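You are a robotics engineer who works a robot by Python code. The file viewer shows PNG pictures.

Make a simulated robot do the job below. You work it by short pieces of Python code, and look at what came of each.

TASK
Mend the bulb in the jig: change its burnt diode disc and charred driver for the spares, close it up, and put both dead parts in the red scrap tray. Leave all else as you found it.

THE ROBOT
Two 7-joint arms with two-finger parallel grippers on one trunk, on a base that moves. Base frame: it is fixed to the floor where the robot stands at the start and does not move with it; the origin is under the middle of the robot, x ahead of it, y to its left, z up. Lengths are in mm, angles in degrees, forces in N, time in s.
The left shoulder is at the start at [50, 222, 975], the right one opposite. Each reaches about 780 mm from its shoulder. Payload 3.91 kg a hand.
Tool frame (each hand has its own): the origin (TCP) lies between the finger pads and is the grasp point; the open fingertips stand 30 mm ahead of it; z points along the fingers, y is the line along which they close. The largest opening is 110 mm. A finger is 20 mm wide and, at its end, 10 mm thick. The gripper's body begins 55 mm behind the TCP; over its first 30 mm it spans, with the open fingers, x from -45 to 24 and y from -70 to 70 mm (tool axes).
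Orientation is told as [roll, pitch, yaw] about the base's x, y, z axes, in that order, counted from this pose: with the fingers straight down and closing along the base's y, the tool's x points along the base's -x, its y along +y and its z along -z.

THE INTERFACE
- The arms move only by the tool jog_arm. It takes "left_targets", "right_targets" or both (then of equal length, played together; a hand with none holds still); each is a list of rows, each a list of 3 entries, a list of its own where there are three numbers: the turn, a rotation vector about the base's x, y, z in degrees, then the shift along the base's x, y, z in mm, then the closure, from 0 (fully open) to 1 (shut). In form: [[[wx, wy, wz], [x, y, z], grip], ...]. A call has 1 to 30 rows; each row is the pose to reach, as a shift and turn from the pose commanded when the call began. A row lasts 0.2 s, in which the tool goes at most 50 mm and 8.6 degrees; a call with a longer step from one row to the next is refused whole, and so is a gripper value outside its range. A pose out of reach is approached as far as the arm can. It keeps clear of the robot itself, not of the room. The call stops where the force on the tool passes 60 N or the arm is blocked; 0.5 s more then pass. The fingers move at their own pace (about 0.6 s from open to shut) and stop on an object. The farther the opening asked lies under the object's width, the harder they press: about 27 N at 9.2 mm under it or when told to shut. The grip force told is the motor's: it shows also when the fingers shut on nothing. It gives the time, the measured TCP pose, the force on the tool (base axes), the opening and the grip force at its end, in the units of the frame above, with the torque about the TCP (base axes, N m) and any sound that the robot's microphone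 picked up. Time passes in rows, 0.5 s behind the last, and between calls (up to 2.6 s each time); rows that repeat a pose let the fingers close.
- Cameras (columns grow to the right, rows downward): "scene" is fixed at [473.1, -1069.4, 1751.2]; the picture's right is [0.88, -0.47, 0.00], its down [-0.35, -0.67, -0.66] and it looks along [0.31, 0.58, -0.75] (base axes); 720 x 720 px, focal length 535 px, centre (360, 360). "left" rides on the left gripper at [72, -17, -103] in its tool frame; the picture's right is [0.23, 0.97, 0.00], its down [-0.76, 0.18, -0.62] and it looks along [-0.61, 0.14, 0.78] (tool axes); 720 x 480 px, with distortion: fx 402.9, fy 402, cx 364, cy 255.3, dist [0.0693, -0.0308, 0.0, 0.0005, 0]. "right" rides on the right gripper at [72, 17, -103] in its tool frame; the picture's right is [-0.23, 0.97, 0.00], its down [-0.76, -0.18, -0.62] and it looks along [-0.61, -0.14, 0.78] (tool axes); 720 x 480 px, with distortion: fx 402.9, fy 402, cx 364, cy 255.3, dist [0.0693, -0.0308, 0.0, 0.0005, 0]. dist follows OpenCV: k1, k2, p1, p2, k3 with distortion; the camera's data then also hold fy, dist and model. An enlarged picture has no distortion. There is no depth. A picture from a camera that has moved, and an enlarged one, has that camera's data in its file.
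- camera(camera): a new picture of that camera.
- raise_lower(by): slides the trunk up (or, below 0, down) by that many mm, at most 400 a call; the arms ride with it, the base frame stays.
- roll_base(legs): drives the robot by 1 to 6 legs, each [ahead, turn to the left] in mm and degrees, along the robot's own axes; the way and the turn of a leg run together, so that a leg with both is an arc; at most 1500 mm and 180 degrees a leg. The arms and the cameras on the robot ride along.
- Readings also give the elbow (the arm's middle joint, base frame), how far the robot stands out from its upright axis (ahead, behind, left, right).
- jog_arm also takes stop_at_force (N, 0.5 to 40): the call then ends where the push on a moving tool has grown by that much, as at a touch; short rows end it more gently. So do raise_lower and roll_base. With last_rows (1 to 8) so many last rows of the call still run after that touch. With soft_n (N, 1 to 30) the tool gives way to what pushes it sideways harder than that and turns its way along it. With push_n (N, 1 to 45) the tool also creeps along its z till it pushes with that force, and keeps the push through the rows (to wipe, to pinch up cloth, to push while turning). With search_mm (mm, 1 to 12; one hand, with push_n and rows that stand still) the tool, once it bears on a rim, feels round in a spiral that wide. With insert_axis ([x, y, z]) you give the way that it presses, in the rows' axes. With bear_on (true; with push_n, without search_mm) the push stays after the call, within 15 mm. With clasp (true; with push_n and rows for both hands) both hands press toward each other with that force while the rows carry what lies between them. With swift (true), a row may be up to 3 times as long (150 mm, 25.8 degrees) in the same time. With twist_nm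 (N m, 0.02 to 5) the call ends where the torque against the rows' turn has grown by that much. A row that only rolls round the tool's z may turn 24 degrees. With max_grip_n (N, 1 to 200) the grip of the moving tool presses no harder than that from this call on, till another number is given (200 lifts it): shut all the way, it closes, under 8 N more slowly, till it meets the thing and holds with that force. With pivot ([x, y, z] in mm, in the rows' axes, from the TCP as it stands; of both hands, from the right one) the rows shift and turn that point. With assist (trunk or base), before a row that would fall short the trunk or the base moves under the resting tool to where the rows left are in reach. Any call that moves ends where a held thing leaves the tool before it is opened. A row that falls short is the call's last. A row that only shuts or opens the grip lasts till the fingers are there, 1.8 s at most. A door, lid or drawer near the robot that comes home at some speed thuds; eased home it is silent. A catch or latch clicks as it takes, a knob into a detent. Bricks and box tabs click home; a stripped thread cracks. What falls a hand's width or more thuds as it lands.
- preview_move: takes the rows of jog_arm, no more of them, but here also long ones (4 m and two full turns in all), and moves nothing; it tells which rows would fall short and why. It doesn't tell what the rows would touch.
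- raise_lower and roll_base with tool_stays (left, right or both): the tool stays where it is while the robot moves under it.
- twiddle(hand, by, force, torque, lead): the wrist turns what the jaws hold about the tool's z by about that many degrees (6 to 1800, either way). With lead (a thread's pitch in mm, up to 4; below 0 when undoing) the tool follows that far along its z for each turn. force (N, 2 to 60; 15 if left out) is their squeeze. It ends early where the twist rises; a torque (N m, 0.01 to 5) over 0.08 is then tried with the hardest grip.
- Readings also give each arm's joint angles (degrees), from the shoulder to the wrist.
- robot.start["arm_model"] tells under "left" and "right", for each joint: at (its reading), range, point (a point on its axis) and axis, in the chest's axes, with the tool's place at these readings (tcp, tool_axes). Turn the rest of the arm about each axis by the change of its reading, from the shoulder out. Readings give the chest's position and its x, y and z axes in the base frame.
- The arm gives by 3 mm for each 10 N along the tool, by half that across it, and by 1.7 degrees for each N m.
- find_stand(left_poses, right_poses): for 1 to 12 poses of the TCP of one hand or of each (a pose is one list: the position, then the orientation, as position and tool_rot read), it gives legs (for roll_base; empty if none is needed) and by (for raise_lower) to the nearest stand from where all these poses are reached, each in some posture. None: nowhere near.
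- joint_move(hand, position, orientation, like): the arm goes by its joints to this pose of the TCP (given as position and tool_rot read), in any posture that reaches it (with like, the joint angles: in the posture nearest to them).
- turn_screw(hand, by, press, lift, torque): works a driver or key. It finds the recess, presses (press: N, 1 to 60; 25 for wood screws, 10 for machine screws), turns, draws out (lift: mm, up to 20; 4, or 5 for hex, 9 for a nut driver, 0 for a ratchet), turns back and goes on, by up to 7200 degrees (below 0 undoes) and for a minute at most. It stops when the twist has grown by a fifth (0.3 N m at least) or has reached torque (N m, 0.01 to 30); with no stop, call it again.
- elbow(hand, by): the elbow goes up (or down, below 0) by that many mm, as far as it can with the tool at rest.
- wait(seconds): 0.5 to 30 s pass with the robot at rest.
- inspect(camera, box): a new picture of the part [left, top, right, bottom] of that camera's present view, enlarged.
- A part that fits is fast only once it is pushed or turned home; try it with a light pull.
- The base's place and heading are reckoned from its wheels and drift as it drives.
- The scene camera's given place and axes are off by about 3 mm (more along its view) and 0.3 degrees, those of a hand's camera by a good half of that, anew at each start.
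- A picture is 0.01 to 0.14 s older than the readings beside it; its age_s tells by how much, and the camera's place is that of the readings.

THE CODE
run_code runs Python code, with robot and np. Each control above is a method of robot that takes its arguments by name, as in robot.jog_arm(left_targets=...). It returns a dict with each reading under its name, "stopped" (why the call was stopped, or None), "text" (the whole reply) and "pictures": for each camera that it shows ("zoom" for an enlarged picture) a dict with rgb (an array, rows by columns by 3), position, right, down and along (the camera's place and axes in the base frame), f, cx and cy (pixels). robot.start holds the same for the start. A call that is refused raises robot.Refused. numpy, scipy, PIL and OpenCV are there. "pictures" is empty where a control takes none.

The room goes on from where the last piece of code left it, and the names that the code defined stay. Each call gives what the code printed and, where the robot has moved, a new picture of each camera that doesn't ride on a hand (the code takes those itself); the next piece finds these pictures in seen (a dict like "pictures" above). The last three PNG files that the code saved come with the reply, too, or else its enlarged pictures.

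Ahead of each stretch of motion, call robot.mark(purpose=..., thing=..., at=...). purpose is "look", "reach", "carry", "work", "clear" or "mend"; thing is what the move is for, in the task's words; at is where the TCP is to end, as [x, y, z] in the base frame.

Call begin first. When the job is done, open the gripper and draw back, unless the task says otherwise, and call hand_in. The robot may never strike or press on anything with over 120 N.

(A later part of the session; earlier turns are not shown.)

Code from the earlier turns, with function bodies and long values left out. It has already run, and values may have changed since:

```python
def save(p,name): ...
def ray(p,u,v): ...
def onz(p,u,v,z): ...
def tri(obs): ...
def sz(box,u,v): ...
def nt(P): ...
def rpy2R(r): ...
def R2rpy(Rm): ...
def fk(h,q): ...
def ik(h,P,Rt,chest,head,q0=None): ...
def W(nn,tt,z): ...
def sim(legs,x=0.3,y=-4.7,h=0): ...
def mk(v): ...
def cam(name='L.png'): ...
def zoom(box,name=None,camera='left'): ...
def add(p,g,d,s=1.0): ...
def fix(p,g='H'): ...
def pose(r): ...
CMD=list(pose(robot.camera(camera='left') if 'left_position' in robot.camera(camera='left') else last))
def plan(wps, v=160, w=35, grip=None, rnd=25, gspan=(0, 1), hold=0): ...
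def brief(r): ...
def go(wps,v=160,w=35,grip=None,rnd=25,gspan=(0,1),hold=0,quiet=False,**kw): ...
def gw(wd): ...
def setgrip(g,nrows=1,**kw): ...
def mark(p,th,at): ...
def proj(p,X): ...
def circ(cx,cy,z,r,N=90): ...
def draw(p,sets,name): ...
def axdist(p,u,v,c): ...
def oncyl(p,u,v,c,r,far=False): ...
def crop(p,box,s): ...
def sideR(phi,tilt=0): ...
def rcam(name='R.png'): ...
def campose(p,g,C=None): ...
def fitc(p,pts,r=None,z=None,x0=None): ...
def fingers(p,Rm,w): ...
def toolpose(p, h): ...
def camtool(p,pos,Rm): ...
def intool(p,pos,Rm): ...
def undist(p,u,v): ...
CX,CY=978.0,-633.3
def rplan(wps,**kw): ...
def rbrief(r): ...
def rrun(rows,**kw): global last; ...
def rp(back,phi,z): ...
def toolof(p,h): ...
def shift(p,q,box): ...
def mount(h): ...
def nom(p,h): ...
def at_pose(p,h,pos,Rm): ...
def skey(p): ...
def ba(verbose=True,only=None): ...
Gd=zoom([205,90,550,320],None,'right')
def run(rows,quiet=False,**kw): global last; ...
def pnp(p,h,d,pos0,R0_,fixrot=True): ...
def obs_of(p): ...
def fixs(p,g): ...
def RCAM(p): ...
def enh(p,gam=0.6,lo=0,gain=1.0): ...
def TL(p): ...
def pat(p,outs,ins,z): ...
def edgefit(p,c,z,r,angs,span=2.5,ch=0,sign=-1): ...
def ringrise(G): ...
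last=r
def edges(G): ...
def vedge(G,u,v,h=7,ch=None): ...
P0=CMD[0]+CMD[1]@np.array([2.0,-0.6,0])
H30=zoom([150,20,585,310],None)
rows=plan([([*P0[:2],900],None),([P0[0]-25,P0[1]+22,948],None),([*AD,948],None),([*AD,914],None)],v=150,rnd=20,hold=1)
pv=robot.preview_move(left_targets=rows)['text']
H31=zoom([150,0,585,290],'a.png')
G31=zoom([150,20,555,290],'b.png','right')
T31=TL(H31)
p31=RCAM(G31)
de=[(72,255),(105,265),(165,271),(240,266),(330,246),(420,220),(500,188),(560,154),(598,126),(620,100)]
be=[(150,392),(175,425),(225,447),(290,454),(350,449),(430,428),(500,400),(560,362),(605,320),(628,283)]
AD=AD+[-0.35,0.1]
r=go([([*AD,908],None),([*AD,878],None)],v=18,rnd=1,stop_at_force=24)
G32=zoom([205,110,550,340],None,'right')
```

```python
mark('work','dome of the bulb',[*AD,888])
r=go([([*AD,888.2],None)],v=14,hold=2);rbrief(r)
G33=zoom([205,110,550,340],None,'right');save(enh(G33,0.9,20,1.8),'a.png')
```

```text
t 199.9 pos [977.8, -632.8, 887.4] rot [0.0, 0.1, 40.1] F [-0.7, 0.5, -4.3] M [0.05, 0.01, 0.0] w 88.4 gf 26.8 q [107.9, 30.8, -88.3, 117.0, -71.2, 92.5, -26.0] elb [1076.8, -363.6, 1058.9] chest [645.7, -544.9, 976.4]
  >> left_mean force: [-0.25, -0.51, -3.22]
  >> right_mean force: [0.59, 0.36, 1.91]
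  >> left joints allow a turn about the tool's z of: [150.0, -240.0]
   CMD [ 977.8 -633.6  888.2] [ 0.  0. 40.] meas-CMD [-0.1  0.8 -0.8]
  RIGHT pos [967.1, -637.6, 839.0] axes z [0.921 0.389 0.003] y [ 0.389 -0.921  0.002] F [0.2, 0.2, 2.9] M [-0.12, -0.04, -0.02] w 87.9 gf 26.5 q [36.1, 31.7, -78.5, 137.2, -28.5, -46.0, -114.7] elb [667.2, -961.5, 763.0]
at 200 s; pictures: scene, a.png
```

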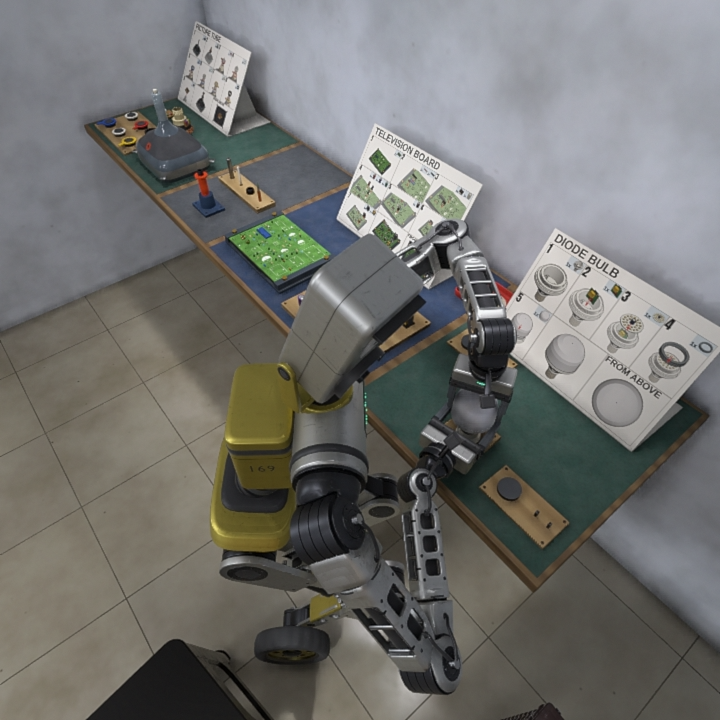

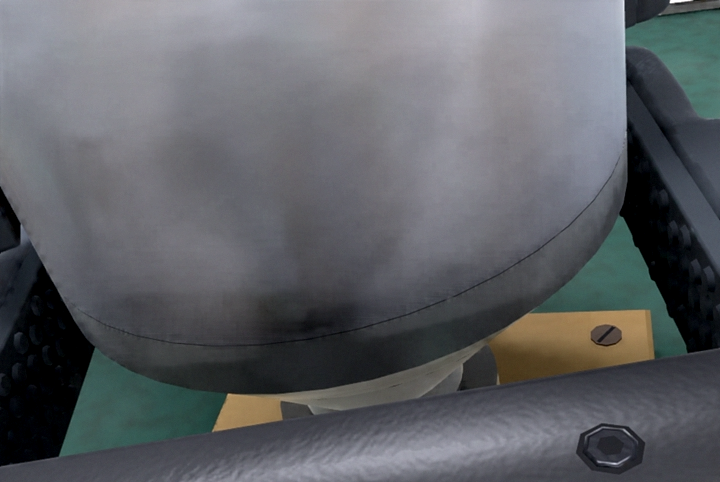

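```python
mark('clear','bulb in the jig',[AD[0],AD[1]+10,1025])
run([[[0,0,0],[0,0,-2],0.0]],quiet=True)
if last['left_width']<105: setgrip(0.0,quiet=True)
rrun([[[0,0,0],[0,0,0],0.0]])
lr=plan([([*AD,960],None),([AD[0]+10,AD[1]+10,1025],None)],v=80)
rr_=rplan([rp(52,33,837.8),rp(95,42,842),(np.array([CX,CY,872])-150*sideR(54)[:,2],[0,88,54-180])],v=90,w=25)
N=max(len(lr),len(rr_));lr+= [lr[-1]]*(N-len(lr));rr_+=[rr_[-1]]*(N-len(rr_))
pv=robot.preview_move(left_targets=lr,right_targets=rr_)['text'];print(N,pv)
assert pv.startswith('every row') and last['left_width']>105 and last['right_width']>105
r=robot.jog_arm(left_targets=lr,right_targets=rr_);last=r;brief(r);rbrief(r)
zoom([230,0,560,300],'a.png','right');zoom([420,260,560,400],'b.png','scene');zoom([420,360,580,560],'c.png','scene');
```

```text
t 201.2 pos [977.7, -634.2, 887.0] rot [0.0, 0.1, 40.1] F [-0.7, -0.2, 0.6] M [-0.01, -0.01, 0.02] w 109.6 gf 0.1 q [107.8, 30.7, -88.4, 116.9, -71.4, 92.5, -26.2] elb [1074.3, -361.6, 1056.7] chest [645.7, -544.9, 976.5]
  >> left_mean force: [-0.15, -0.12, 0.18]
  >> right_mean force: [0.14, 0.16, 0.46]
  >> right joints allow a turn about the tool's z of: [140.0, -140.0]
  RIGHT pos [967.9, -638.0, 838.1] axes z [0.921 0.391 0.002] y [ 0.391 -0.92  -0.003] F [-0.3, 0.6, 0.2] M [0.0, 0.02, 0.01] w 109.9 gf 0.0 q [35.9, 31.8, -78.5, 137.1, -28.6, -45.9, -114.5] elb [667.8, -960.3, 762.8]
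12 every row is in reach
t 203.9 pos [986.6, -624.5, 1025.5] rot [0.0, 0.1, 40.1] F [0.9, -0.6, -0.3] M [-0.05, 0.02, 0.01] w 109.6 gf 0.1 q [126.7, 29.5, -86.6, 101.4, -53.5, 103.4, -35.7] elb [1038.5, -349.9, 1139.8] chest [645.6, -544.8, 975.9]
  >> left joints allow a turn about the tool's z of: [140.0, -240.0]
  >> right joints allow a turn about the tool's z of: [330.0, -120.0]
  RIGHT pos [889.5, -755.5, 871.7] axes z [ 0.589  0.808 -0.031] y [ 0.808 -0.589  0.003] F [0.3, -0.4, -0.3] M [-0.02, -0.02, 0.01] w 109.9 gf 0.1 q [41.4, 73.7, -61.5, 136.0, -16.9, 21.2, -96.5] elb [528.3, -1048.4, 905.8]
at 204 s; pictures: scene, a.png, b.png, c.png
```

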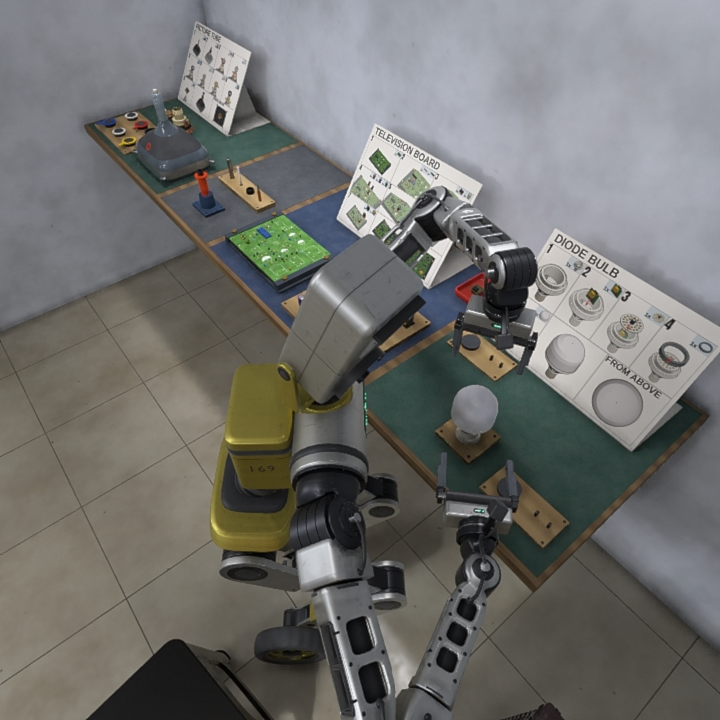

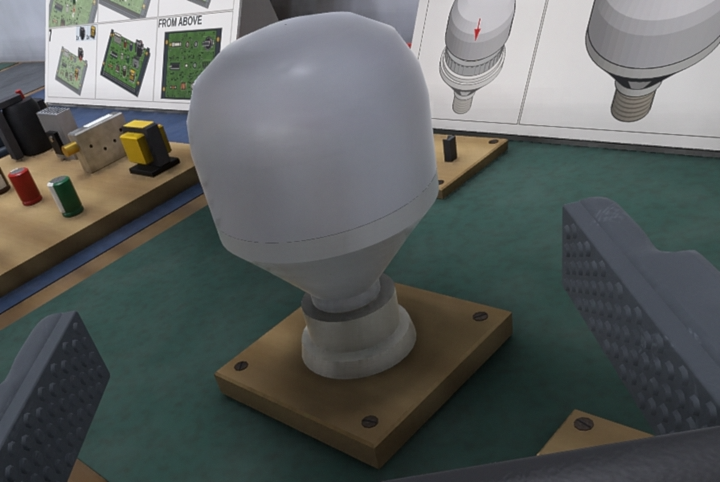

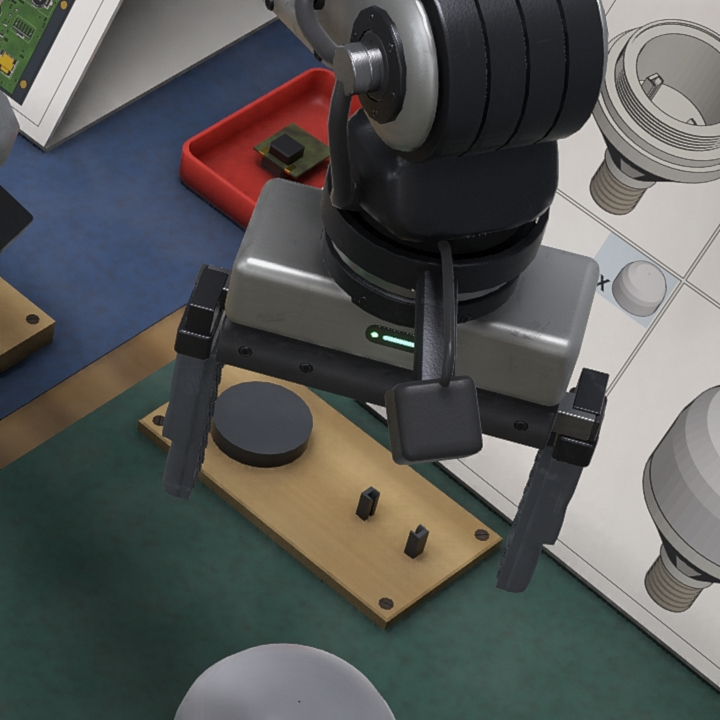

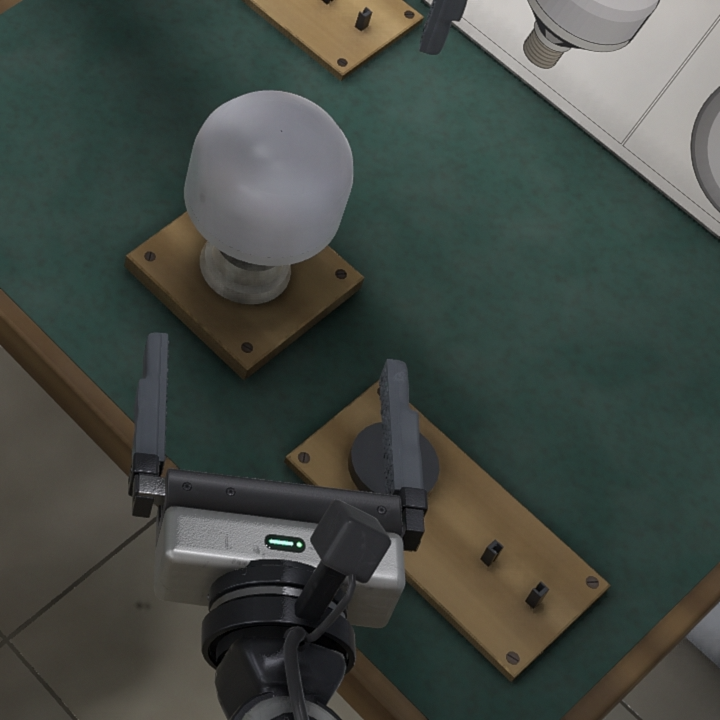

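Request:
hand_in()

```text
Handed in.
```

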